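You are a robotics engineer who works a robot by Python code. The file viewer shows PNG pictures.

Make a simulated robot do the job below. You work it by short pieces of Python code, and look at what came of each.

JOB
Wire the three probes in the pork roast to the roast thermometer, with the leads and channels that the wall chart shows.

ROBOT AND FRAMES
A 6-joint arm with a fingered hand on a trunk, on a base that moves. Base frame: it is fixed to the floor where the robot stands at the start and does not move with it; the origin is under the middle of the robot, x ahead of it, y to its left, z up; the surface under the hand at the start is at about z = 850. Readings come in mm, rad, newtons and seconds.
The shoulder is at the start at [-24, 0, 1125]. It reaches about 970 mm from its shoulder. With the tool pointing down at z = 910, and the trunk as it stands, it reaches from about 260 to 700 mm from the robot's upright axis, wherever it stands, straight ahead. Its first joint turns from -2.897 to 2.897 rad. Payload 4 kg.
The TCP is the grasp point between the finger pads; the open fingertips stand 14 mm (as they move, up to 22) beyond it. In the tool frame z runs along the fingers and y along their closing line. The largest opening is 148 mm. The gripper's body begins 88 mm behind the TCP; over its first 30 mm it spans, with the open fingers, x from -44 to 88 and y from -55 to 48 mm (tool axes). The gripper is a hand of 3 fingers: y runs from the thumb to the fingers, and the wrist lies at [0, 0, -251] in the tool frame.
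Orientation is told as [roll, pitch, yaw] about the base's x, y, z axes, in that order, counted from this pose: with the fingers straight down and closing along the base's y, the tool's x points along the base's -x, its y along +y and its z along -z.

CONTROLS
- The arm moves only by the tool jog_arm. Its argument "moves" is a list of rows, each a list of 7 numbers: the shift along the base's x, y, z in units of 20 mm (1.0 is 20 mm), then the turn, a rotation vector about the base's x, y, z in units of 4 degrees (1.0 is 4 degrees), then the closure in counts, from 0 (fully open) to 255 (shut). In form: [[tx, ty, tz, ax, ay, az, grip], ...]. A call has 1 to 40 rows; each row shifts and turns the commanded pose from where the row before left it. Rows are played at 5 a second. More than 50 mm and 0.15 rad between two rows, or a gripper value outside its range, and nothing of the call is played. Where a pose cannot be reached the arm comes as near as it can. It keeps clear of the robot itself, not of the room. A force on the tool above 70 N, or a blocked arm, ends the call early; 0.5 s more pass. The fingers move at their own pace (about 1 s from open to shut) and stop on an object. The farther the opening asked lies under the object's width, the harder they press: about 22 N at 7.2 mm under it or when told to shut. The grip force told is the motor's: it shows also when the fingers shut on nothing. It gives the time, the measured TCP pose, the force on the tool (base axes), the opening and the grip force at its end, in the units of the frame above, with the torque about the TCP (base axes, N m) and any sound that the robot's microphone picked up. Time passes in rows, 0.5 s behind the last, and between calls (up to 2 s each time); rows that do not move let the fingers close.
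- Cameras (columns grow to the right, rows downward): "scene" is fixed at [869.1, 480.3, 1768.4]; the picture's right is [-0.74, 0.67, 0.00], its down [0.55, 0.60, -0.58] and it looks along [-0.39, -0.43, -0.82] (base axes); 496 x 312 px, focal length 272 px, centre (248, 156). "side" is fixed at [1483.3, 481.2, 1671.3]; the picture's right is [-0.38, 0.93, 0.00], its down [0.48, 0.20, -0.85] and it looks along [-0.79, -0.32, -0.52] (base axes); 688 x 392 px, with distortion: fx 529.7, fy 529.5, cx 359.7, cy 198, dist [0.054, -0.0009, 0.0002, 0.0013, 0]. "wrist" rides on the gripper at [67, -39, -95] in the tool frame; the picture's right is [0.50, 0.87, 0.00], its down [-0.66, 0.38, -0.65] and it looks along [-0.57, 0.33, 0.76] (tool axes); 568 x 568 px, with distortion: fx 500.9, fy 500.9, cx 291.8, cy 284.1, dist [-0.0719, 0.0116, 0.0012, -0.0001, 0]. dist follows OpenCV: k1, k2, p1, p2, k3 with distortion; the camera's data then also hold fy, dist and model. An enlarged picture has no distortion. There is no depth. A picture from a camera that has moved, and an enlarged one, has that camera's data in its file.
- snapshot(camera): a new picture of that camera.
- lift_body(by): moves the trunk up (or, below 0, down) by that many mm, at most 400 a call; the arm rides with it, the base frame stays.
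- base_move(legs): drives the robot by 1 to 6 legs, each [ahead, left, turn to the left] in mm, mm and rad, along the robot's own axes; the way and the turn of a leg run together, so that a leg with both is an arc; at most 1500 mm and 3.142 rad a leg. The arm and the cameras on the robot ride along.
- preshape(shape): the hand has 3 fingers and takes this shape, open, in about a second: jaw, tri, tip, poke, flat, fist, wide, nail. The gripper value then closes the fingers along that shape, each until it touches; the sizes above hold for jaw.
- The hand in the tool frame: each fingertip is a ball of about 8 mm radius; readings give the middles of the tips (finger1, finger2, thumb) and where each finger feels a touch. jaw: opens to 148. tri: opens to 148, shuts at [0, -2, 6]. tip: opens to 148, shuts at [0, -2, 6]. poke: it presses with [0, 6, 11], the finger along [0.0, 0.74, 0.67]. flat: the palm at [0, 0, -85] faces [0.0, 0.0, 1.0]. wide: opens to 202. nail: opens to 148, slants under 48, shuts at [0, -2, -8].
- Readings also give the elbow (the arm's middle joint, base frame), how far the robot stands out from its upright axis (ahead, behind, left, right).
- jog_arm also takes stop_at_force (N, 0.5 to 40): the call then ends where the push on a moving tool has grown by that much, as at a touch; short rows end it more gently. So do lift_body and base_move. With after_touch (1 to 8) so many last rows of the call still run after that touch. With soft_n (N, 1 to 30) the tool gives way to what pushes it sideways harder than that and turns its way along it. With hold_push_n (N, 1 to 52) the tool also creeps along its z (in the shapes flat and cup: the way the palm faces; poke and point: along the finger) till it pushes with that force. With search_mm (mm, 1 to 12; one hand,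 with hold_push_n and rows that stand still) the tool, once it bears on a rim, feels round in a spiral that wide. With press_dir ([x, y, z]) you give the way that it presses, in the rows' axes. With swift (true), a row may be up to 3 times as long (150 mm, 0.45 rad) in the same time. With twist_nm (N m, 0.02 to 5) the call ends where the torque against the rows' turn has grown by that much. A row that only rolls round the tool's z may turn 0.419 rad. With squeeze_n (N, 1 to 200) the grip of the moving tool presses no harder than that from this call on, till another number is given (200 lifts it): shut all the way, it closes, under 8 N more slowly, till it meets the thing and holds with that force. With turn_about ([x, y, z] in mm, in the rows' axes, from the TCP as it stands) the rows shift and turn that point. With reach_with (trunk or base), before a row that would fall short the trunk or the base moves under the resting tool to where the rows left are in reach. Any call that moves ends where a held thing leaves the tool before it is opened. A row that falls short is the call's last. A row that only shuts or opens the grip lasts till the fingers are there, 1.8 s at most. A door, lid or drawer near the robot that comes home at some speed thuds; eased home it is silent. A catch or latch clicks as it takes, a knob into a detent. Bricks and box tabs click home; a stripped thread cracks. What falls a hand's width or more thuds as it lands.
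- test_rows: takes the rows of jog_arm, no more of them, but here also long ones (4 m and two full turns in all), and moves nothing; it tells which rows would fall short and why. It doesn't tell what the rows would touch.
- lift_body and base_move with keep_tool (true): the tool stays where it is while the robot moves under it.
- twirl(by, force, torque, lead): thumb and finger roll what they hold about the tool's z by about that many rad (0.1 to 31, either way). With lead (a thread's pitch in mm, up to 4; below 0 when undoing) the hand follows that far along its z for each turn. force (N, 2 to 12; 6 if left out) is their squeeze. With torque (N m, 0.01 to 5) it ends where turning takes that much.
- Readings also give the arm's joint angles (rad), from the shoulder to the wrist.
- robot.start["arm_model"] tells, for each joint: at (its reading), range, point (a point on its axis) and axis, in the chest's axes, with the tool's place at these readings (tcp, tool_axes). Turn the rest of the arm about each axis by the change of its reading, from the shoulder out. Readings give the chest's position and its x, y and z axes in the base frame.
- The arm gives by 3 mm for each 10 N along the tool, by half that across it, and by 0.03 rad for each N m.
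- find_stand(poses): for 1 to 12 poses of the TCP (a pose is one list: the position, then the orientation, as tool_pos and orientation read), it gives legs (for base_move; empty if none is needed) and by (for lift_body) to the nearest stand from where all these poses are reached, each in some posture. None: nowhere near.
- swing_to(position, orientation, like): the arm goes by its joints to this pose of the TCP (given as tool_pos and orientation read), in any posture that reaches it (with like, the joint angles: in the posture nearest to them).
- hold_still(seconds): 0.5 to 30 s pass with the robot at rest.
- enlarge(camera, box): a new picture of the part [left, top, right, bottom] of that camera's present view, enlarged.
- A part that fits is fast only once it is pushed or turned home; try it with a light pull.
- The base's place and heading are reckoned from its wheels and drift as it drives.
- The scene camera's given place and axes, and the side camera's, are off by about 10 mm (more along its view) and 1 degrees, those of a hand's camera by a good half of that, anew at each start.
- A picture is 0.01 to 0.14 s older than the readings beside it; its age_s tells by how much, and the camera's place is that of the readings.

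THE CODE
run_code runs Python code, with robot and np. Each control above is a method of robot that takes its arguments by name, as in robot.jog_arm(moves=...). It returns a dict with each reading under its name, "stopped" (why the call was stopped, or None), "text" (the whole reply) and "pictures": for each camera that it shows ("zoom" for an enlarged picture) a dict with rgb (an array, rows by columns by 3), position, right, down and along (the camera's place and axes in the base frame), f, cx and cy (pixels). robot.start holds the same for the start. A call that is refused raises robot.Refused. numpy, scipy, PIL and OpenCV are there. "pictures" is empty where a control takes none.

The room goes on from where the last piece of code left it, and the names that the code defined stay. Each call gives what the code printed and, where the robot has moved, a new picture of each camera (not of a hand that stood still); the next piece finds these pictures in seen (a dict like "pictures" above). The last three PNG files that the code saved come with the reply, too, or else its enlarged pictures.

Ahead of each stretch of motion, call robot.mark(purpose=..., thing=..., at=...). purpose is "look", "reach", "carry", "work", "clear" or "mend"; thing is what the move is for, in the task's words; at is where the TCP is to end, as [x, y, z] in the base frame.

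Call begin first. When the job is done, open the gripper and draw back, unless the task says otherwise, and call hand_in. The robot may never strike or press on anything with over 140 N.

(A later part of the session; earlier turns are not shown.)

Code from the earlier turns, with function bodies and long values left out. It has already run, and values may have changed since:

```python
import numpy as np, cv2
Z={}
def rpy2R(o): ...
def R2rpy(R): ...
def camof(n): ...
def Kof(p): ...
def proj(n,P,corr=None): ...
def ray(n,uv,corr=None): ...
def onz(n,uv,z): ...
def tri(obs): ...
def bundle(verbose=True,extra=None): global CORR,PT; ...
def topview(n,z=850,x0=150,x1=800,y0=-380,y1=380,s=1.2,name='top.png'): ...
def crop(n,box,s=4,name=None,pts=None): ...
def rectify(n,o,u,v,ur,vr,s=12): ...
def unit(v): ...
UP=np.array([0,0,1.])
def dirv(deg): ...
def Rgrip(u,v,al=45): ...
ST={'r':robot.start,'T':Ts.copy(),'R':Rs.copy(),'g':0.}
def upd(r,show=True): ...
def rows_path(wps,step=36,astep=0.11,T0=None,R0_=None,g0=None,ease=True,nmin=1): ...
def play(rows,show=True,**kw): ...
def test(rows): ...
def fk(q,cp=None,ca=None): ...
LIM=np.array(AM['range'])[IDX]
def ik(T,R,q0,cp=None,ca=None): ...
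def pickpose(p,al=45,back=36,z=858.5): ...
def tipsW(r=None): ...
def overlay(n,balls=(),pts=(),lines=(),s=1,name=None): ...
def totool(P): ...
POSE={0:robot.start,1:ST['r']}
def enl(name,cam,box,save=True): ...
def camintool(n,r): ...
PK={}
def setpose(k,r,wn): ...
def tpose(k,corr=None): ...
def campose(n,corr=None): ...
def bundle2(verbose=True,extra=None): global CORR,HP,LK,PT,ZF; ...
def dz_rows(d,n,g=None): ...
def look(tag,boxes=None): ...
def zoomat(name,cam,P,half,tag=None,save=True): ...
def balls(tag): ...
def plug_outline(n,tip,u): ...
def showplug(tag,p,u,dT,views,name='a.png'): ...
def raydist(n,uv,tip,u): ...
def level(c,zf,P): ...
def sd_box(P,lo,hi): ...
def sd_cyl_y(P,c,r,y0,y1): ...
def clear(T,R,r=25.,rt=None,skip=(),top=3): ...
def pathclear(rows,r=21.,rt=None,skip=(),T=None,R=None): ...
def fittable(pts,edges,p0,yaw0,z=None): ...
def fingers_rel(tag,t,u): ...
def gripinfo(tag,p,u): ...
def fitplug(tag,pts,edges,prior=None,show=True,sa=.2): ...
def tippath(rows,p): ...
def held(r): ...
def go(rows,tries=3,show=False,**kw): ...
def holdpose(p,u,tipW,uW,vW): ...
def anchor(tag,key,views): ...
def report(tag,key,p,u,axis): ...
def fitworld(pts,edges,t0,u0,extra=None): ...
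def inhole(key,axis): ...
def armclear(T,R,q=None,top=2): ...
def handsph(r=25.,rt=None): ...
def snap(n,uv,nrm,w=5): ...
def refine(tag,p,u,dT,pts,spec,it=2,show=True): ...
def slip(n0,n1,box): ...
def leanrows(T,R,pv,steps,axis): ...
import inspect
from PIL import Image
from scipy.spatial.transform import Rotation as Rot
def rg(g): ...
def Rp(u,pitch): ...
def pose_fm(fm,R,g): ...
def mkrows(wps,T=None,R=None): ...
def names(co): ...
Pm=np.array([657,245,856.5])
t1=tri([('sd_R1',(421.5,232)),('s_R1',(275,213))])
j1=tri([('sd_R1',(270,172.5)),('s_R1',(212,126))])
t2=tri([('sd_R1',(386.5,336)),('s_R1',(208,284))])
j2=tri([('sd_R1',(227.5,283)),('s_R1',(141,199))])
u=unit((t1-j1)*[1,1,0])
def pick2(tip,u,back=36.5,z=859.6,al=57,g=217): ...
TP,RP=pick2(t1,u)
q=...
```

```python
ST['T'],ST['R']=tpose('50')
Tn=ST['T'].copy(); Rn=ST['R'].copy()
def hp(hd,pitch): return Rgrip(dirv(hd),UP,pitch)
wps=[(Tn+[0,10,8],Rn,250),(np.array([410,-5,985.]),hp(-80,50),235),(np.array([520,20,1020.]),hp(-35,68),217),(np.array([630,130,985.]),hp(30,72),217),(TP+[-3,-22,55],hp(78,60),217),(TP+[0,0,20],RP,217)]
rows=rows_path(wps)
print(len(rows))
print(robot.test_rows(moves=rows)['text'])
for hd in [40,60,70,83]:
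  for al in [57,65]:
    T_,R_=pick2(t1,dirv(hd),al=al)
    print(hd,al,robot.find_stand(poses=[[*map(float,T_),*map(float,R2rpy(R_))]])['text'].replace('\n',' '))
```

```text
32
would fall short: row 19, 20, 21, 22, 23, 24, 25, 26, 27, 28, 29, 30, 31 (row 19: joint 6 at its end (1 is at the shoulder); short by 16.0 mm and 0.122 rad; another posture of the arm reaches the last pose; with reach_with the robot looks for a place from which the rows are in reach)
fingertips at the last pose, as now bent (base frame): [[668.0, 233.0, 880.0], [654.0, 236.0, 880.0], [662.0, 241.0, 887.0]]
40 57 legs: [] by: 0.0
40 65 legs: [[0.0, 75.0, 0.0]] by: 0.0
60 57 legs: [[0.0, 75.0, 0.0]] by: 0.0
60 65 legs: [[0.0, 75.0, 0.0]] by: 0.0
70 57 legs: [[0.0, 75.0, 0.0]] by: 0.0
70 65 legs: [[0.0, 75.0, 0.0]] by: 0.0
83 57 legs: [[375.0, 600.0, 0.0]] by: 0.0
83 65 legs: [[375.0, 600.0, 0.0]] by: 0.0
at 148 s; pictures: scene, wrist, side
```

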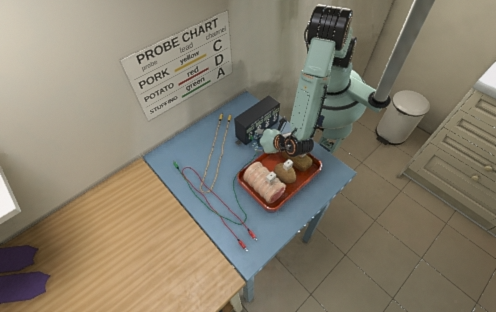

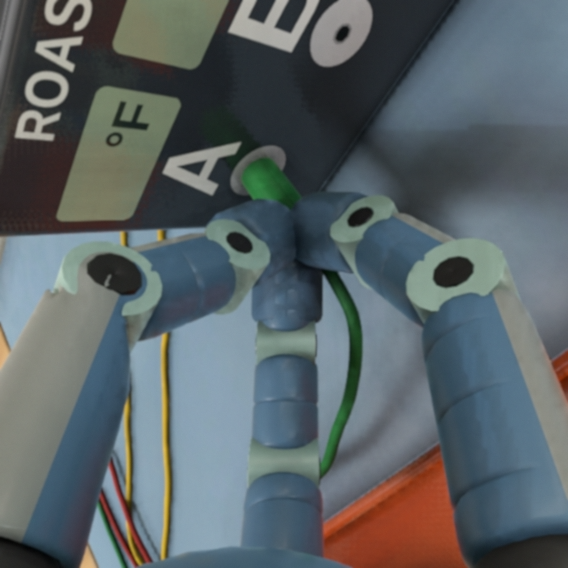

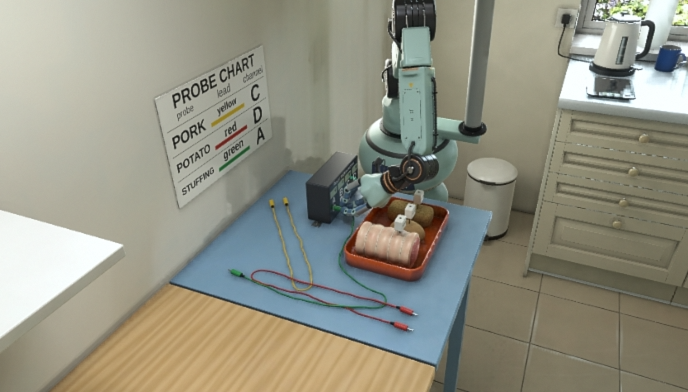

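```python
def jpath(rows,T=None,R=None,q=None,every=3):
    T=ST['T'].copy() if T is None else T.copy(); R=ST['R'].copy() if R is None else R.copy()
    q=np.array(ST['r']['joint angles']) if q is None else q
    out=[]
    for i,w in enumerate(rows):
        T=T+np.array(w[:3])*20; R=Rot.from_rotvec(np.radians(np.array(w[3:6])*4)).as_matrix()@R
        q,e=ik(T,R,q); out.append((T.copy(),R.copy(),q.copy(),e))
        if i%every==0 or i==len(rows)-1: print(i,T.round(0),np.round(q[[0,1,3,4,5,6]],2),'%.1f'%e,clear(T,R,r=19,top=2),armclear(T,R,q,top=1))
    return out
wps=[(Tn+[0,9,9],Rn,250),(np.array([405,0,975.]),hp(-100,55),235),(np.array([500,40,1030.]),hp(-160,78),217),(np.array([610,160,1000.]),hp(130,72),217),(TP+[-4,-14,55],hp(88,59),217),(TP+[0,0,22],RP,217)]
rows=rows_path(wps)
print(len(rows))
print(robot.test_rows(moves=rows+[[0,0,-1.25,0,0,0,217]])['text'])
o=jpath(rows)
```

```text
35
every row is in reach
fingertips at the last pose, as now bent (base frame): [[668.0, 233.0, 856.0], [654.0, 236.0, 857.0], [662.0, 241.0, 864.0]]
0 [394.  -7. 916.] [-0.42  0.63  1.97 -0.96  1.15 -0.4 ] 0.0 [(19.9, 'therm', 'tdist'), (20.7, 'tray', 'f2mid')] ([(29.2, 'probe_potato')], np.float64(0.0))
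3 [403.  -1. 970.] [-0.32  0.44  1.92 -0.7   1.11 -0.63] 0.0 [(24.9, 'therm', 'tdist'), (55.9, 'pork', 'f2mid')] ([(107.1, 'probe_potato')], np.float64(0.0))
6 [422.   8. 997.] [-0.25  0.42  1.78 -0.49  1.18 -0.6 ] 0.0 [(44.1, 'therm', 'tdist'), (73.1, 'pork', 'f2dist')] ([(132.1, 'probe_pork')], np.float64(0.0))
9 [ 451.   18. 1017.] [-0.18  0.45  1.61 -0.31  1.26 -0.49] 0.0 [(67.8, 'therm', 'tdist'), (78.7, 'pork', 'f1dist')] ([(156.6, 'probe_pork')], np.float64(0.0))
12 [ 483.   31. 1028.] [-0.13  0.49  1.47 -0.15  1.3  -0.33] 0.0 [(73.4, 'pork', 'f1dist'), (95.9, 'therm', 'tdist')] ([(176.8, 'probe_pork')], np.float64(0.0))
15 [ 513.   49. 1029.] [-0.1   0.55  1.33 -0.03  1.34 -0.1 ] 0.0 [(72.6, 'pork', 'f1dist'), (85.6, 'probe_pork', 'f1dist')] ([(180.9, 'probe_pork')], np.float64(0.0))
18 [ 543.   78. 1025.] [-0.11  0.67  1.13  0.06  1.44  0.21] 0.0 [(74.1, 'pork', 'f2dist'), (74.1, 'probe_pork', 'f1dist')] ([(174.5, 'probe_pork')], np.float64(0.0))
21 [ 574.  114. 1016.] [-0.12  0.8   0.93  0.15  1.51  0.54] 0.0 [(53.6, 'probe_pork', 'tdist'), (75.8, 'pork', 'tdist')] ([(167.8, 'probe_pork')], np.float64(0.0))
24 [ 602.  150. 1004.] [-0.14  0.91  0.76  0.23  1.54  0.88] 0.0 [(59.7, 'probe_pork', 'tdist'), (80.1, 'pork', 'f2dist')] ([(162.0, 'probe_pork')], np.float64(0.0))
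27 [625. 179. 988.] [-0.14  0.97  0.69  0.34  1.47  1.16] 0.0 [(76.8, 'probe_pork', 'f2dist'), (81.3, 'pork', 'f2dist')] ([(153.5, 'probe_pork')], np.float64(0.0))
30 [645. 206. 957.] [-0.13  0.98  0.78  0.48  1.28  1.37] 0.0 [(72.0, 'pork', 'f2dist'), (76.3, 'tray', 'f2dist')] ([(131.1, 'probe_pork')], np.float64(0.0))
33 [659. 237. 905.] [-0.15  1.01  0.92  0.63  1.03  1.49] 0.0 [(49.0, 'tray', 'f2mid'), (54.2, 'pork', 'f2mid')] ([(97.2, 'probe_pork')], np.float64(0.0))
34 [660. 242. 892.] [-0.15  1.02  0.93  0.65  0.99  1.49] 0.0 [(42.1, 'tray', 'f2mid'), (51.6, 'pork', 'f2mid')] ([(91.8, 'probe_pork')], np.float64(0.0))
at 148 s; pictures: scene, wrist, side
```

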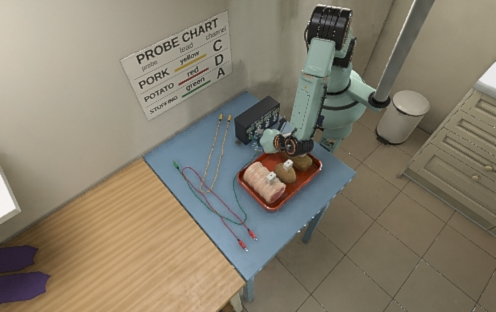

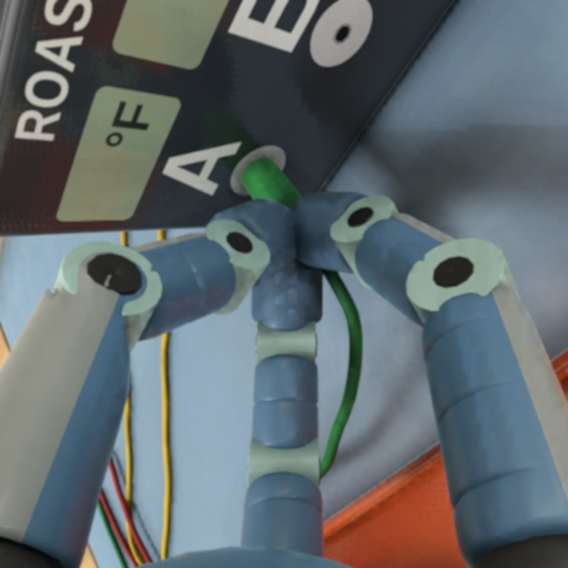

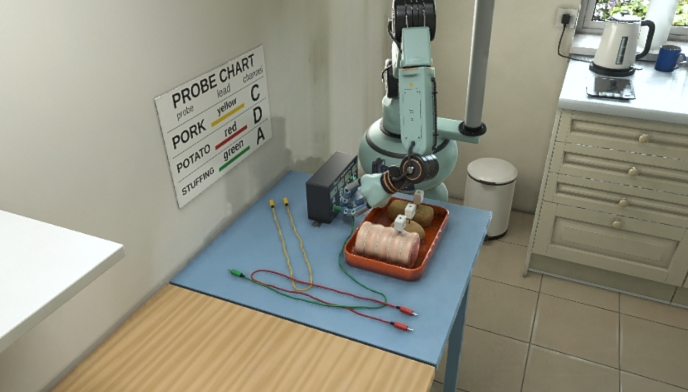

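```python
def longtest(poses,g=217):
    T=ST['T'].copy(); R=ST['R'].copy(); rows=[]
    rows=mkrows([(p,Rr,g) for p,Rr in poses],T,R)
    return robot.test_rows(moves=rows)['text'].split('\n')[0]
Dp=PT['D']
ps=[(np.array([330,-5,935.]),hp(-90,58)),(Dp+[0,40,12],hp(-90,58)),(Dp+[0,25,12],hp(-90,50)),(Dp+[0,45,14],hp(-90,38)),(Dp+[0,28,16],hp(-90,38))]
print(longtest(ps))
q=np.array(ST['r']['joint angles'])
for T_,R_ in ps:
    q,e=ik(T_,R_,q); print(q.round(2),clear(T_,R_,r=12),armclear(T_,R_,q))
ST['T']=np.array([394.6,-22.2,905.8]); ST['R']=hp(-90,38)
wps=[(np.array([394.6,-10,908.]),ST['R'],252),(np.array([397,-3,935.]),hp(-92,43),240),(np.array([425,5,990.]),hp(-115,62),225),(np.array([505,45,1025.]),hp(-165,78),217),(np.array([610,160,1000.]),hp(130,72),217),(TP+[-4,-14,55],hp(88,59),217),(TP+[0,0,20],RP,217)]
rows=rows_path(wps)
print(len(rows),robot.test_rows(moves=rows)['text'].split('\n')[0],pathclear(rows,r=19))
```

```text
every row is in reach
[-0.35  0.32  0.    2.26 -0.81  0.83 -0.54] [(22.5, 'therm', 'tmid'), (45.7, 'tray', 'f1dist'), (61.2, 'stuffing', 'f1mid')] ([(98.0, 'probe_stuff'), (109.0, 'probe_potato')], np.float64(0.0))
[-0.41  0.32  0.    2.5  -0.97  0.7  -0.25] [(12.9, 'therm', 'tmid'), (25.3, 'tray', 'f2mid'), (48.1, 'stuffing', 'f2prox')] ([(91.0, 'probe_stuff'), (92.1, 'stuffing')], np.float64(0.0))
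[-0.45  0.4   0.    2.48 -1.03  0.81 -0.14] [(4.1, 'therm', 'tdist'), (29.2, 'tray', 'f2mid'), (51.5, 'stuffing', 'palm')] ([(80.4, 'stuffing'), (82.5, 'probe_stuff')], np.float64(0.0))
[-0.59  0.55  0.    2.38 -0.96  1.03 -0.06] [(11.6, 'tray', 'f2mid'), (25.1, 'therm', 'tdist'), (25.2, 'stuffing', 'f2prox')] ([(45.8, 'probe_stuff'), (60.4, 'stuffing')], np.float64(0.0))
[-0.55  0.53  0.    2.41 -1.    1.01 -0.05] [(8.1, 'therm', 'tdist'), (21.5, 'tray', 'f2mid'), (34.3, 'stuffing', 'palm')] ([(54.2, 'probe_stuff'), (62.2, 'stuffing')], np.float64(0.0))
clearance [(14.9, 'tray', 'f1mid', 0), (22.9, 'therm', 'tdist', 1), (25.1, 'therm', 'tdist', 2), (26.4, 'therm', 'tdist', 3), (29.2, 'therm', 'tdist', 4), (33.2, 'therm', 'tdist', 5), (37.9, 'therm', 'tdist', 6), (44.2, 'therm', 'tdist', 7), (51.8, 'therm', 'tdist', 8), (60.5, 'therm', 'tdist', 9), (70.1, 'therm', 'tdist', 10), (68.4, 'pork', 'f1dist', 11), (67.3, 'pork', 'f1dist', 12), (67.0, 'pork', 'f1dist', 13), (67.4, 'pork', 'f1dist', 14), (67.9, 'pork', 'f1dist', 15), (68.7, 'pork', 'f1dist', 16), (70.2, 'pork', 'f1dist', 17), (70.7, 'pork', 'f2dist', 18), (69.6, 'probe_pork', 'f1dist', 19), (59.3, 'probe_pork', 'tdist', 20), (52.2, 'probe_pork', 'tdist', 21), (49.9, 'probe_pork', 'tdist', 22), (53.0, 'probe_pork', 'tdist', 23), (60.1, 'probe_pork', 'tdist', 24), (68.5, 'probe_pork', 'tdist', 25), (75.9, 'probe_pork', 'f2dist', 26), (77.1, 'probe_pork', 'f2dist', 27), (78.6, 'probe_pork', 'f2mid', 28), (75.8, 'pork', 'f2dist', 29), (72.0, 'pork', 'f2dist', 30), (66.9, 'tray', 'f2dist', 31), (58.5, 'tray', 'f2dist', 32), (48.0, 'tray', 'f2mid', 33), (41.2, 'tray', 'f2mid', 34)]
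35 every row is in reach (11.3, 'therm', 'tdist', 0)
at 148 s; pictures: scene, wrist, side
```

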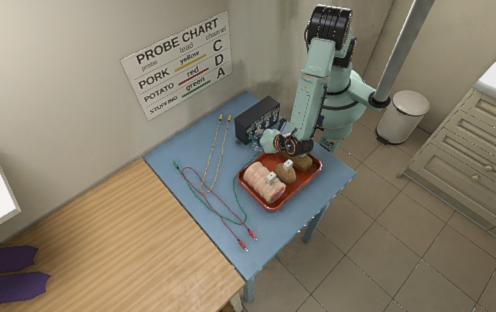

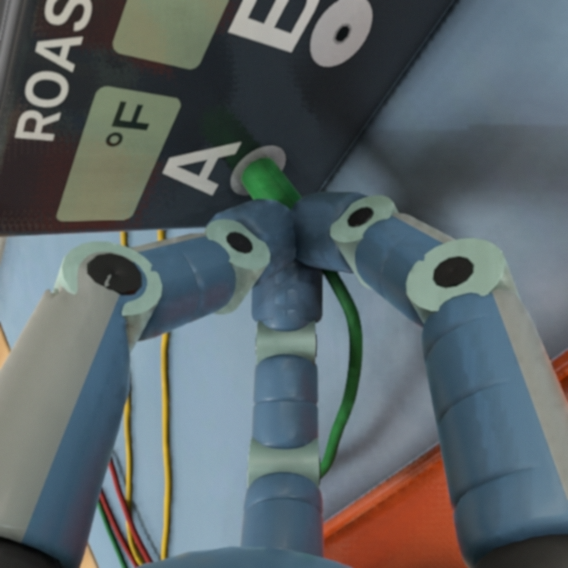

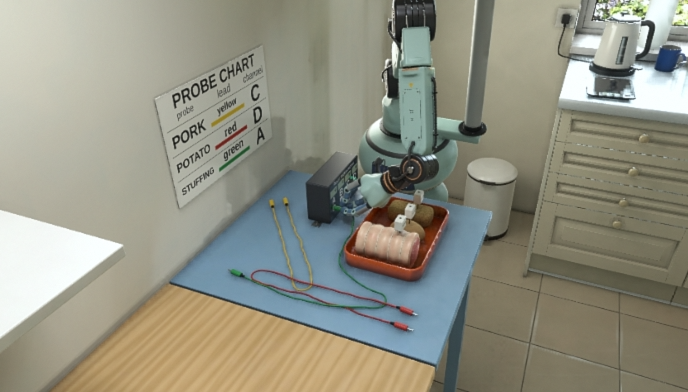

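```python
robot.mark(purpose='reach',thing='red lead plug',at=[float(x) for x in TP+[0,0,20]])
r=go(rows)
look('51')
print(tpose('51')[0], TP+[0,0,20])
zoomat('sd_51A','side',PT['A']+np.array([0,25,5]),28)
```

```text
t 155.3 pos [660.9, 242.4, 889.6] F [0.1, 0.3, -0.2] grip 0.1 22.3 [[15.6, 8.6, 5.2], [-16.4, 9.9, 6.0], [1.0, -18.2, 5.1]] touch None 
[661.66593308 241.48880846 889.18467774] [660.30356522 241.63520433 889.80609424]
at 155 s; pictures: scene, wrist, side, sd_51A.png
```

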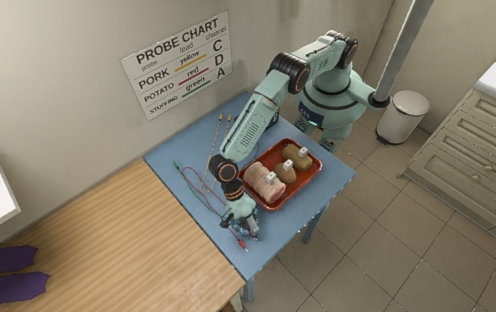

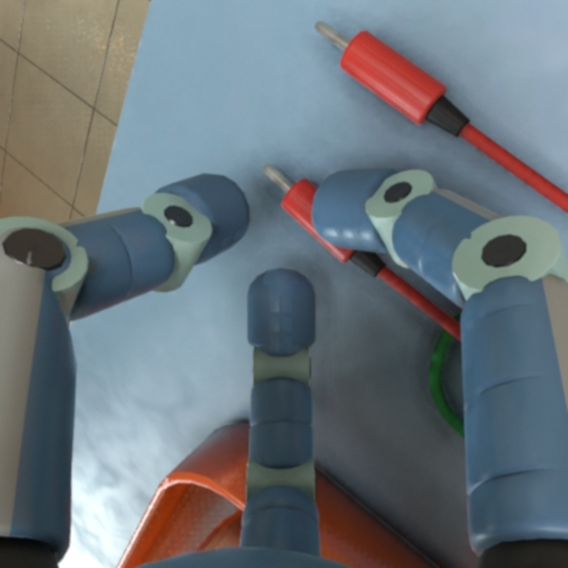

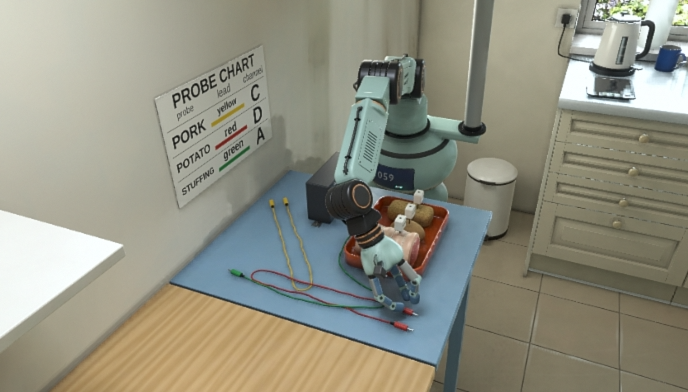

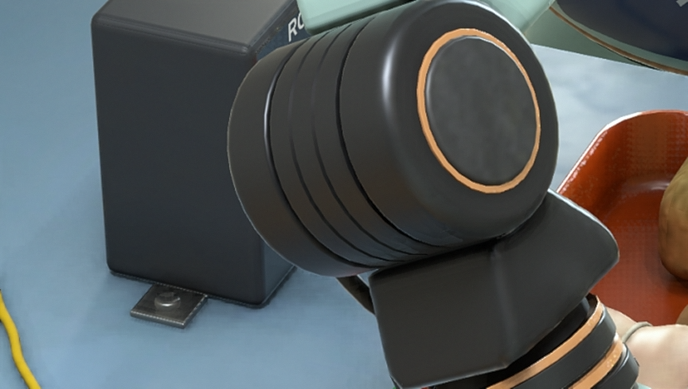

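```python
crop('w_51',(250,140,410,300),4,'c1.png'); crop('w_51',(300,0,490,160),4,'c2.png')
for nm,P in [('t1',t1),('j1',j1),('t2',t2),('j2',j2)]:
    P=P.copy(); P[2]=ZF; print(nm,proj('w_51',P))
print(ST['r']['chest position'],ST['r']['trunk travel left (down, up)'])
```

```text
t1 [257.7138829  164.65097721]
j1 [375.73051684 270.57467808]
t2 [309.32403392  23.57771931]
j2 [456.33741283 128.16665925]
[-54.6, -0.4, 1129.9] [-275.0, 42.0]
at 155 s; pictures: c1.png, c2.png
```

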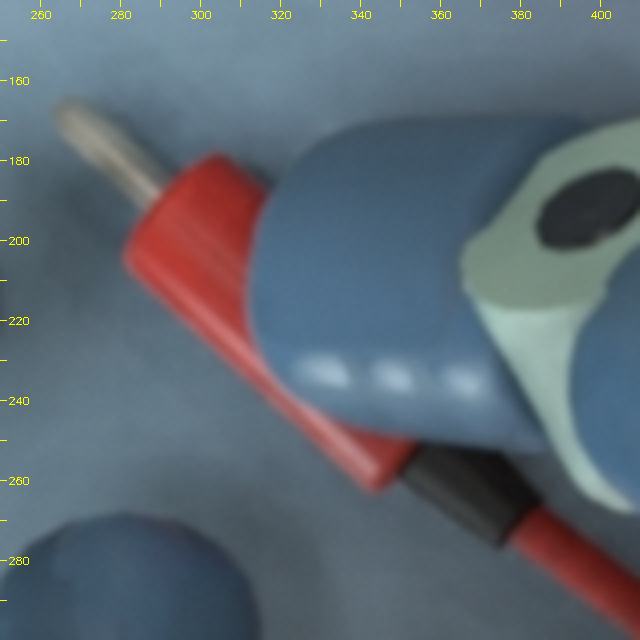

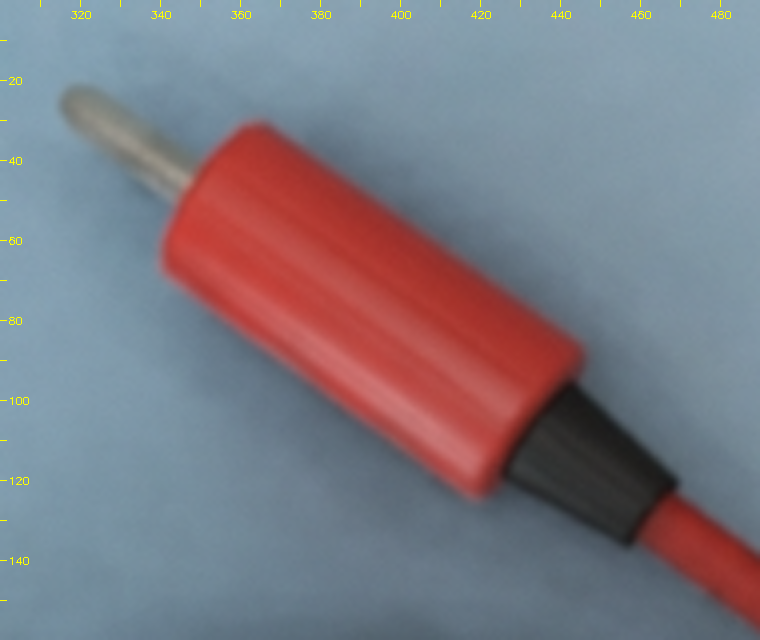

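```python
T51,R51=tpose('51')
zoomat('sd_51','side',T51+[0,0,-10],20,save=False); zoomat('s_51','scene',T51+[0,0,-10],16,save=False)
overlay('sd_51',balls=balls('51'),pts=[t1,j1],name='o1.png'); overlay('s_51',balls=balls('51'),pts=[t1,j1],name='o2.png')
obs=[(t1,(264.5,166)),(j1,(380.5,271.5)),(t2,(315.5,22.5)),(j2,(463.5,128.5))]
from scipy.optimize import least_squares
for free in (0,1):
    def f(d):
        dd=np.array([d[0],d[1],d[2]*free]); e=[]
        for P,uv in obs:
            P=P.copy(); P[2]=ZF; e+=list(proj('w_51',P-dd)-uv)
        return e+[d[2]*0.3]
    s=least_squares(f,[0,0,0]); print(s.x.round(2),np.round(s.fun,1))
```

```text
[-0.93  1.73  0.  ] [-1.7 -0.9  1.2  0.1  0.   0.7  0.3  0.1  0. ]
[-0.85  1.65  0.3 ] [-1.5 -1.   1.2 -0.2  0.1  1.   0.1  0.1  0.1]
at 155 s; pictures: o1.png, o2.png
```

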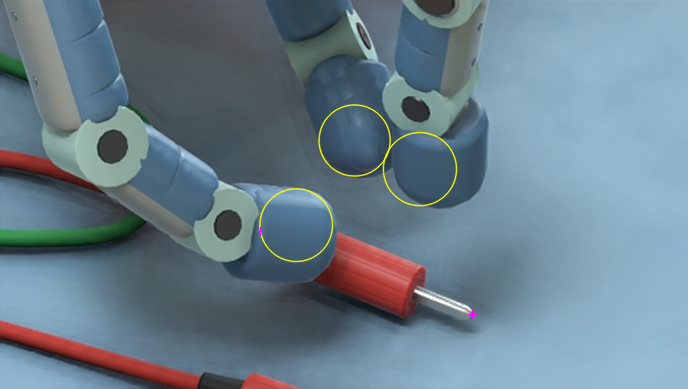

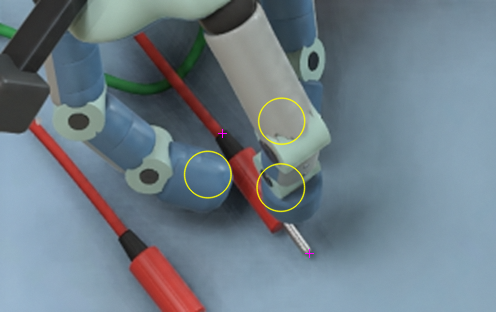

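```python
Tc_=T51+np.array([-0.9,1.7,0.2])
u1=unit((t1-j1)*[1,1,0])
TP,RP=pick2(t1,u1,back=37.0)
ST['T'],ST['R']=Tc_,R51
def grasp_wps(TP,RP,Tc_):
    d=TP-Tc_
    return [(TP+[0,0,-d[2]*0.55],RP,217),(TP+[0,0,-d[2]*0.17],RP,217),(TP,RP,217),(TP+[0,0,-0.9],RP,226),(TP+[0,0,-1.9],RP,235),(TP+[0,0,-2.8],RP,245),(TP+[0,0,-2.8],RP,246)]
rows=mkrows(grasp_wps(TP,RP,Tc_))
robot.mark(purpose='reach',thing='red lead plug',at=[float(x) for x in TP+[0,0,-2.8]])
r=go(rows,squeeze_n=10)
look('52'); print(tpose('52')[0],balls('52'))
```

```text
t 157.7 pos [661.1, 239.6, 867.7] F [0.3, -0.3, 0.1] grip 9.6 15.5 [[11.7, 2.7, 3.3], [-9.6, 1.6, 2.6], [0.2, -7.3, 2.2]] touch [[5.4, 4.9, 8.9], [-5.6, 3.5, 8.9], None] 
[660.90417658 239.14093908 867.37798805] [(array([672.46536234, 237.17807062, 863.18798432]), 8), (array([651.40182178, 240.41966949, 864.28766416]), 8), (array([662.02316094, 246.38521582, 869.48472214]), 8)]
at 158 s; pictures: scene, wrist, side
```

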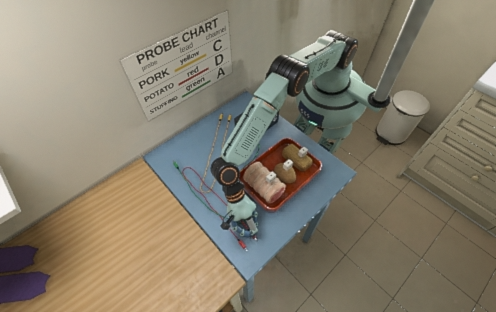

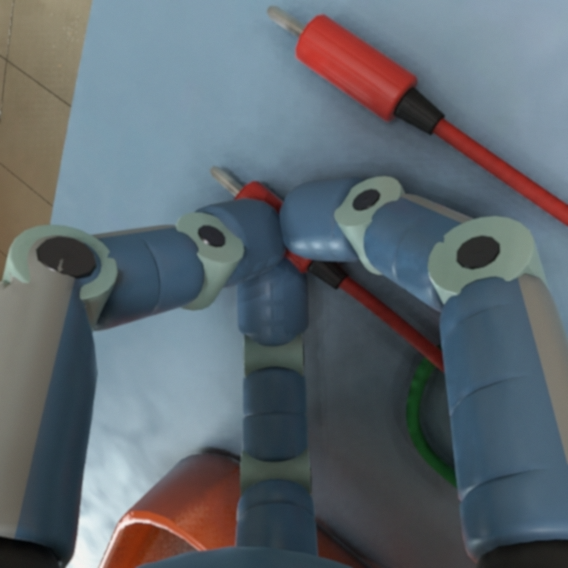

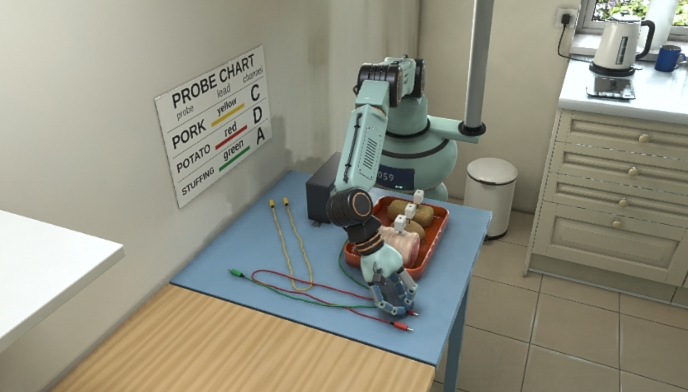

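```python
for k in ['36','37','39','40','41','42','52']: print(k,POSE[k]['fingertips'],POSE[k].get('touch'),POSE[k]['gripper_width'])
crop('w_52',(195,150,365,310),4,'c1.png')
T52,R52=tpose('52')
for nm,P in [('t1',t1),('j1',j1),('t2',t2),('j2',j2)]:
    P=P.copy(); P[2]=ZF; print(nm,proj('w_52',P))
zoomat('sd_52','side',T52+[0,5,-5],16)
```

```text
36 [[10.0, 3.0, 3.2], [-10.0, 4.3, 3.8], [0.4, -7.3, 1.1]] [[5.5, 4.0, 8.5], [-6.2, 5.7, 8.8], [1.0, -3.1, 4.9]] 15.2
37 [[10.0, 3.0, 3.2], [-9.6, 3.0, 2.8], [-0.1, -8.1, 2.4]] [[5.6, 4.3, 9.5], [-5.5, 4.9, 9.1], None] 15.3
39 [[9.5, 3.3, 3.3], [-11.6, 2.6, 2.9], [-0.3, -7.7, 2.0]] [[5.6, 4.2, 8.7], [-5.4, 4.3, 9.4], None] 16.1
40 [[9.5, 3.3, 3.3], [-11.6, 2.6, 2.9], [-0.3, -7.7, 2.0]] [[4.6, 5.1, 9.0], [-6.5, 5.1, 9.6], None] 16.1
41 [[9.5, 3.3, 3.3], [-11.6, 2.6, 2.9], [-0.3, -7.7, 2.0]] [[5.0, 4.4, 9.0], [-5.7, 4.9, 10.4], None] 16.1
42 [[9.5, 3.3, 3.3], [-11.6, 2.6, 2.9], [-0.3, -7.7, 2.0]] [[5.4, 5.2, 10.5], [-6.1, 5.4, 10.3], [0.7, -5.5, 6.8]] 16.1
52 [[11.7, 2.7, 3.3], [-9.6, 1.6, 2.6], [0.2, -7.3, 2.2]] [[5.4, 4.9, 8.9], [-5.6, 3.5, 8.9], None] 15.5
t1 [212.68571241 170.87137269]
j1 [344.68334095 288.24581238]
t2 [261.94938022  10.25785347]
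j2 [429.29576251 125.73189721]
at 158 s; pictures: c1.png, sd_52.png
```

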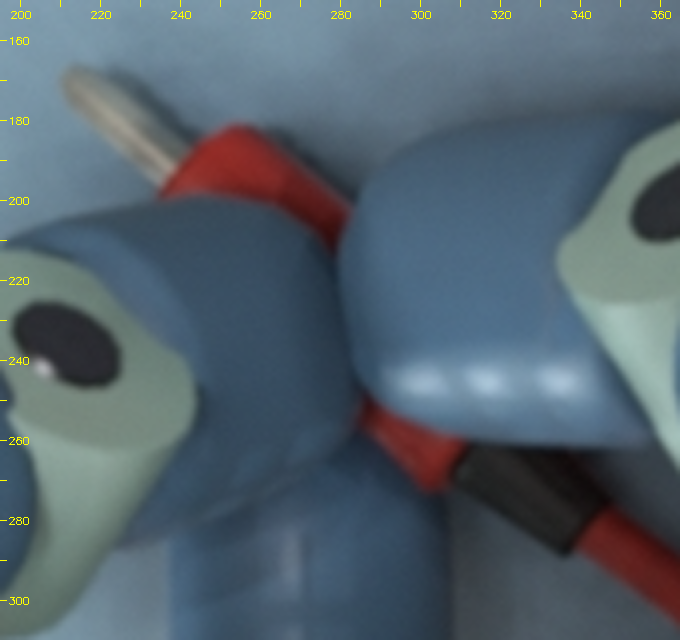

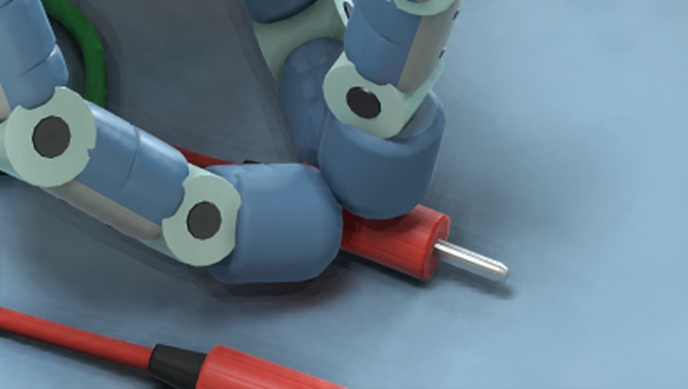

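```python
ST['T'],ST['R']=T52+np.array([-0.9,1.5,0.2]),R52
pT=np.array([0,-24.0,27.5]); 
RD=hp(-90,59); TD=PT['D']+[0,10,0.5]-RD@pT; print(TD)
T_=ST['T']
wps=[(T_+[0,0,14],R52,246),(T_+[-6,-25,62],hp(92,60),246),(np.array([632,105,965.]),hp(135,70),246),(np.array([560,18,972.]),hp(185,74),246),(np.array([440,14,968.]),hp(232,68),246),(np.array([330,10,950.]),hp(260,62),246),(np.array([268,2,922.]),hp(269,59),246),(TD,RD,246)]
rows=rows_path(wps,step=24,astep=0.085)
print(len(rows))
o=jpath(rows,every=4)
print(robot.test_rows(moves=rows[:40])['text'].split('\n')[0])
print(np.round(rows[:3],2),np.round(rows[-3:],2))
```

```text
[250.23148128  -6.79145375 901.66099728]
44
0 [660. 241. 876.] [-0.16  1.05  0.94  0.66  0.96  1.48] 0.0 [(36.5, 'tray', 'f2mid'), (49.8, 'pork', 'f2mid')] ([(87.7, 'probe_pork')], np.float64(0.0))
4 [651. 202. 938.] [-0.12  1.02  0.77  0.51  1.26  1.38] 0.0 [(65.4, 'tray', 'f2dist'), (68.3, 'pork', 'f2mid')] ([(124.3, 'probe_pork')], np.float64(0.0))
8 [643. 151. 957.] [-0.08  1.1   0.53  0.39  1.53  1.14] 0.0 [(77.3, 'pork', 'f2dist'), (79.1, 'tray', 'f2dist')] ([(154.3, 'probe_pork')], np.float64(0.0))
12 [632. 104. 965.] [-0.06  1.17  0.33  0.25  1.73  0.85] 0.0 [(77.5, 'pork', 'tdist'), (81.8, 'tray', 'f2dist')] ([(167.1, 'therm')], np.float64(0.0))
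16 [611.  61. 969.] [-0.04  1.04  0.58  0.15  1.66  0.47] 0.0 [(59.6, 'pork', 'tdist'), (76.3, 'tray', 'f2dist')] ([(175.6, 'pork')], np.float64(0.0))
20 [580.  26. 972.] [-0.03  0.89  0.89  0.04  1.52  0.12] 0.0 [(49.7, 'pork', 'tdist'), (70.2, 'tray', 'f1dist')] ([(166.3, 'pork')], np.float64(0.0))
24 [544.  17. 972.] [-0.06  0.76  1.15 -0.06  1.4  -0.15] 0.0 [(34.5, 'pork', 'f1dist'), (67.3, 'tray', 'f1dist')] ([(150.3, 'pork')], np.float64(0.0))
28 [497.  15. 971.] [-0.11  0.64  1.4  -0.18  1.28 -0.38] 0.0 [(23.0, 'pork', 'f1dist'), (65.8, 'tray', 'f1dist')] ([(133.2, 'pork')], np.float64(0.0))
32 [441.  14. 968.] [-0.17  0.5   1.68 -0.3   1.14 -0.56] 0.0 [(41.3, 'therm', 'tdist'), (51.6, 'pork', 'f2dist')] ([(122.3, 'probe_pork')], np.float64(0.0))
36 [370.  12. 959.] [-0.27  0.36  2.02 -0.5   0.97 -0.6 ] 0.0 [(34.7, 'therm', 'tdist'), (55.9, 'tray', 'f1dist')] ([(118.5, 'probe_potato')], np.float64(0.0))
40 [285.   5. 933.] [-0.4   0.28  2.36 -0.76  0.8  -0.45] 0.0 [(26.0, 'therm', 'tmid'), (37.5, 'tray', 'f2dist')] ([(96.0, 'probe_stuff')], np.float64(0.0))
43 [250.  -7. 902.] [-0.42  0.32  2.5  -0.95  0.69 -0.25] 0.0 [(11.7, 'therm', 'tmid'), (20.3, 'tray', 'f2mid')] ([(90.0, 'probe_stuff')], np.float64(0.0))
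every row is in reach
[[ 0.00e+00  0.00e+00  4.20e-01  0.00e+00  0.00e+00  0.00e+00  2.46e+02]
 [-2.00e-02 -9.00e-02  8.40e-01 -1.40e-01  2.00e-02  4.70e-01  2.46e+02]
 [-1.50e-01 -6.00e-01  1.22e+00 -3.10e-01  4.00e-02  1.02e+00  2.46e+02]] [[-9.70e-01 -2.00e-01 -6.20e-01 -2.20e-01  2.00e-02  7.00e-01  2.46e+02]
 [-5.30e-01 -2.50e-01 -5.90e-01  0.00e+00 -0.00e+00  1.50e-01  2.46e+02]
 [-2.40e-01 -1.50e-01 -3.30e-01 -0.00e+00 -0.00e+00  7.00e-02  2.46e+02]]
at 158 s; pictures: scene, wrist, side
```

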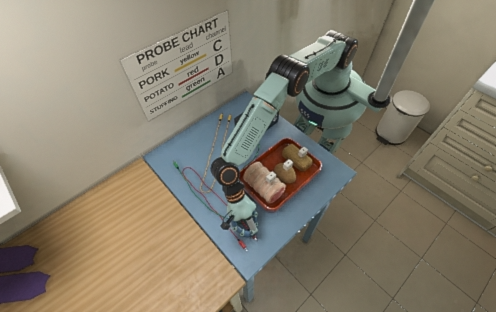

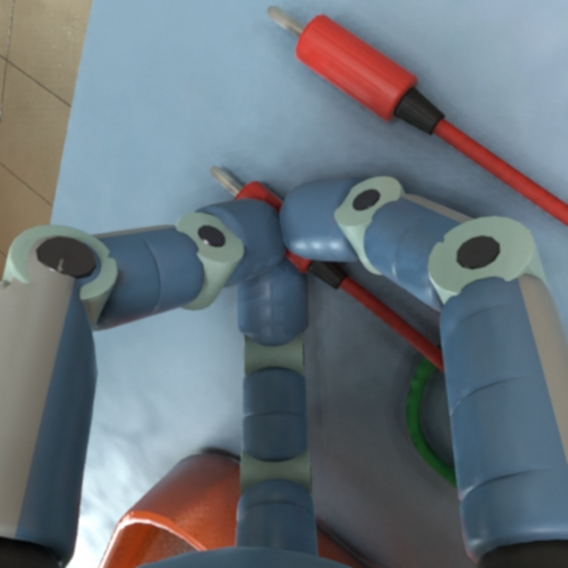

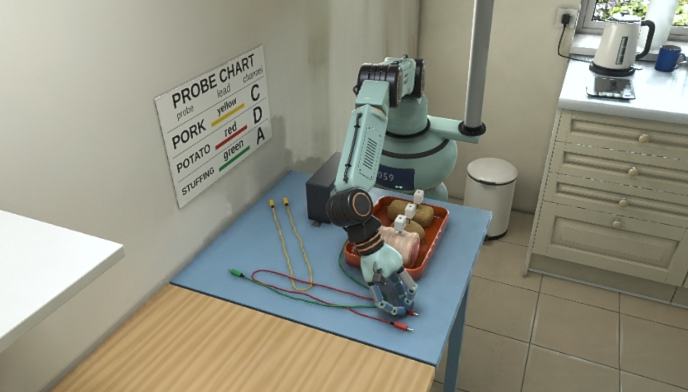

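```python
wps=[(T_+[0,0,14],R52,246),(T_+[-8,-28,60],hp(90,60),246),(np.array([622,112,955.]),hp(122,70),246),(np.array([575,30,965.]),hp(170,75),246),(np.array([535,12,968.]),hp(195,74),246)]
rows=rows_path(wps,step=24,astep=0.085)
print(len(rows)); o=jpath(rows,every=5)
robot.mark(purpose='carry',thing='red lead plug to channel D',at=[float(x) for x in TD])
r=go(rows)
look('53')
enl('sd_53','side',[215,140,455,350])
```

```text
27
0 [660. 241. 876.] [-0.16  1.05  0.94  0.66  0.96  1.48] 0.0 [(36.5, 'tray', 'f2mid'), (49.8, 'pork', 'f2mid')] ([(87.7, 'probe_pork')], np.float64(0.0))
5 [643. 181. 941.] [-0.1   0.99  0.83  0.48  1.26  1.33] 0.0 [(62.8, 'tray', 'f2dist'), (63.2, 'pork', 'f2dist')] ([(126.2, 'probe_pork')], np.float64(0.0))
10 [621. 110. 955.] [-0.06  0.98  0.77  0.3   1.45  0.99] 0.0 [(61.4, 'pork', 'f2dist'), (65.4, 'tray', 'f2dist')] ([(154.1, 'probe_pork')], np.float64(0.0))
15 [600.  62. 961.] [-0.03  0.93  0.82  0.18  1.5   0.57] 0.0 [(46.8, 'pork', 'tdist'), (63.1, 'tray', 'f2dist')] ([(161.2, 'pork')], np.float64(0.0))
20 [574.  29. 965.] [-0.03  0.84  1.    0.05  1.43  0.18] 0.0 [(39.8, 'pork', 'tdist'), (62.8, 'tray', 'f1dist')] ([(156.6, 'pork')], np.float64(0.0))
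25 [538.  13. 968.] [-0.05  0.73  1.21 -0.06  1.35 -0.16] 0.0 [(31.9, 'pork', 'f1dist'), (64.2, 'tray', 'f1dist')] ([(145.8, 'pork')], np.float64(0.0))
26 [535.  12. 968.] [-0.05  0.72  1.23 -0.07  1.34 -0.19] 0.0 [(31.0, 'pork', 'f1dist'), (64.5, 'tray', 'f1dist')] ([(144.9, 'pork')], np.float64(0.0))
t 163.6 pos [535.4, 10.9, 967.9] F [-1.0, -0.1, -1.0] grip 9.6 15.6 [[10.7, 2.3, 3.3], [-9.6, 1.6, 2.6], [0.2, -7.3, 2.2]] touch [[6.3, 3.9, 10.1], [-4.4, 4.5, 8.4], None]
at 164 s; pictures: scene, wrist, side, sd_53.png
```

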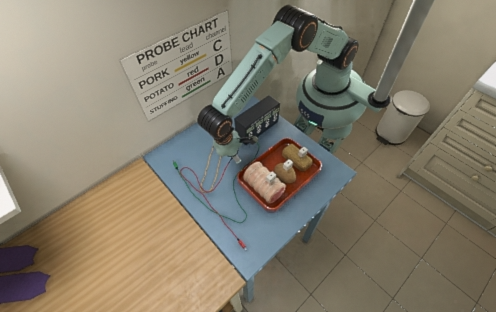

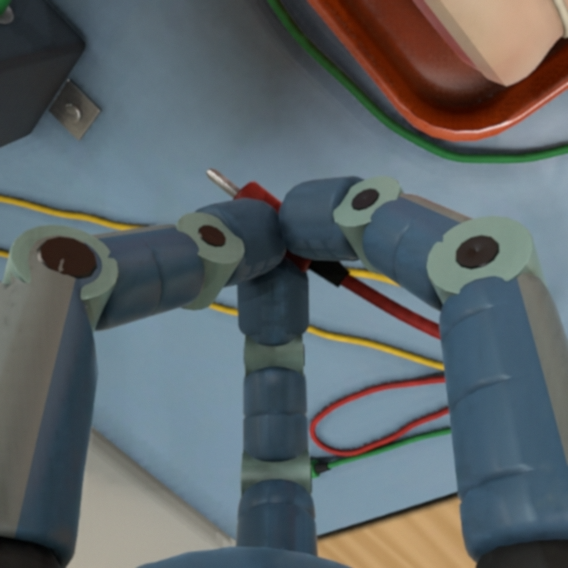

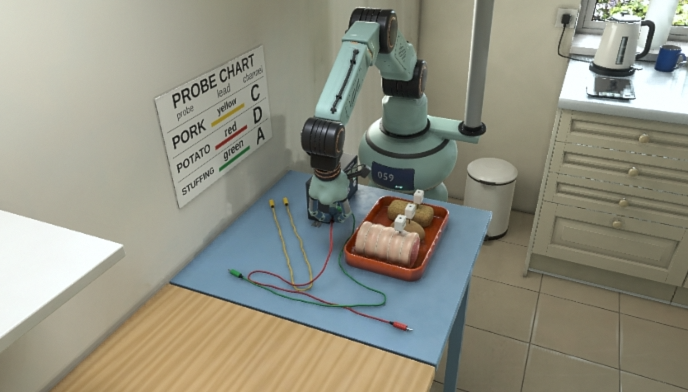

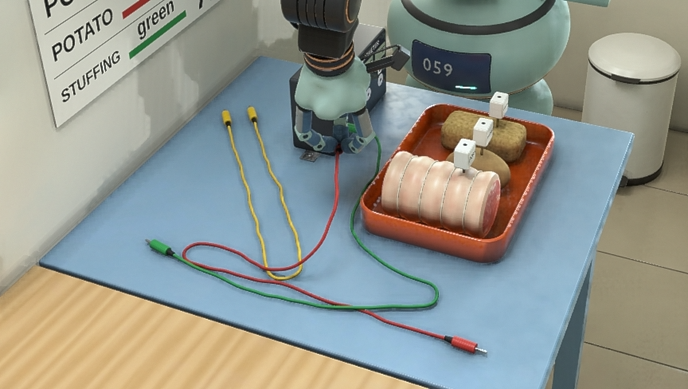

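```python
ST['T'],ST['R']=tpose('53')
wps=[(np.array([440,16,966.]),hp(232,68),246),(np.array([335,14,950.]),hp(260,62),246),(np.array([268,5,922.]),hp(269,59),246),(TD,RD,246)]
rows=rows_path(wps,step=20,astep=0.085)
print(len(rows))
robot.mark(purpose='carry',thing='red lead plug to channel D',at=[float(x) for x in TD])
r=go(rows)
look('54'); print(tpose('54')[0])
zoomat('sd_54','side',PT['D']+np.array([0,20,5]),20); zoomat('s_54','scene',PT['D']+np.array([0,20,5]),20,tag='54')
```

```text
21
t 168.2 pos [249.9, -7.1, 901.6] F [0.0, 0.0, 0.0] grip 10.0 15.6 [[10.2, 2.8, 2.1], [-9.6, 1.6, 2.6], [0.2, -7.3, 2.2]] touch [[6.1, 4.1, 9.1], [-4.4, 4.7, 8.1], None] 
[249.86203671  -7.30894072 900.89654009]
at 168 s; pictures: scene, wrist, side, sd_54.png, s_54.png
```

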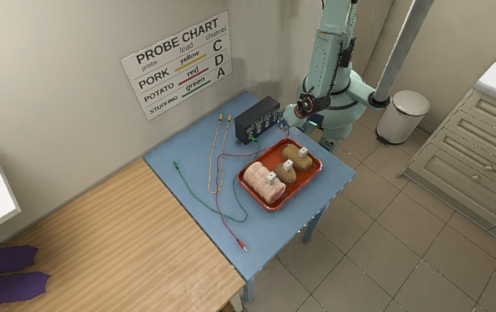

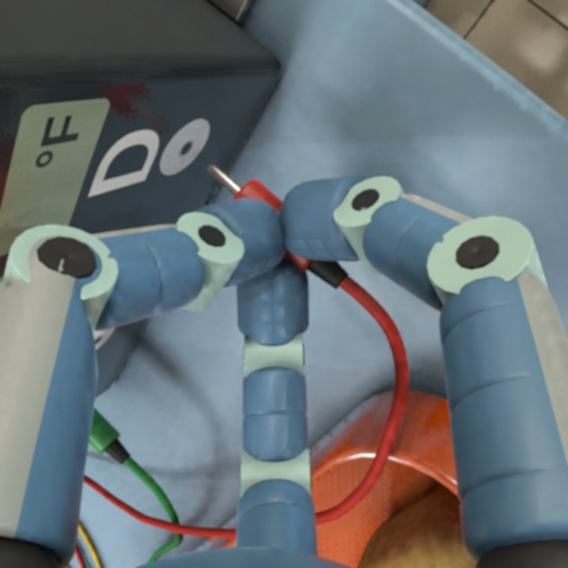

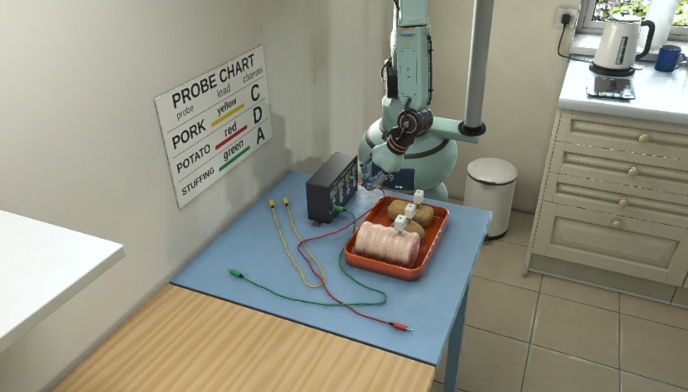

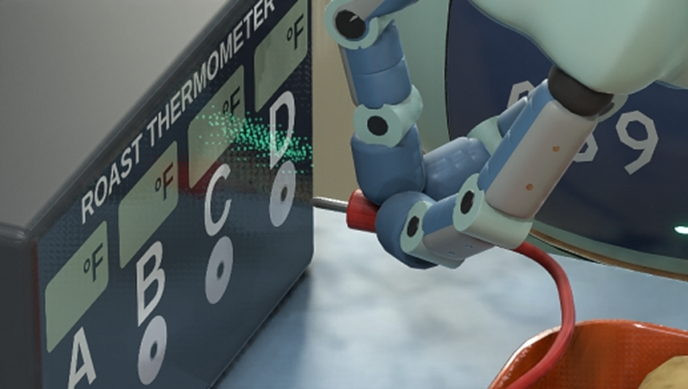

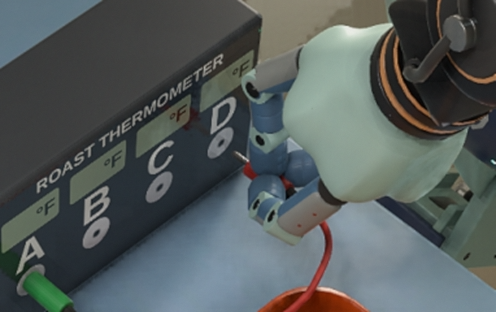

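```python
enl('wz_54','wrist',[150,100,370,320],save=False); PK['wz_54']='54'
crop('wz_54',(0,0,568,568),1.5,'c1.png') if False else Image.fromarray(Z['wz_54']['rgb']).save('c0.png')
crop('w_54',(155,110,365,310),4,'c1.png')
crop('sd_54',(260,160,420,250),5,'c2.png')
crop('s_54',(195,115,305,205),7,'c3.png')
for n in ['w_54','sd_54','s_54']: print(n,proj(n,PT['D']))
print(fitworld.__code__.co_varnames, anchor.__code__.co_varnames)
```

```text
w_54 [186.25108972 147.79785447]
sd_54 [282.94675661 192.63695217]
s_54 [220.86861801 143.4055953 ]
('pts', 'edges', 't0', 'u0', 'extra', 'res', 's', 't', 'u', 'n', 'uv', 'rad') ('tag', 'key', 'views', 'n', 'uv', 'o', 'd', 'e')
at 168 s; pictures: c1.png, c2.png, c3.png
```

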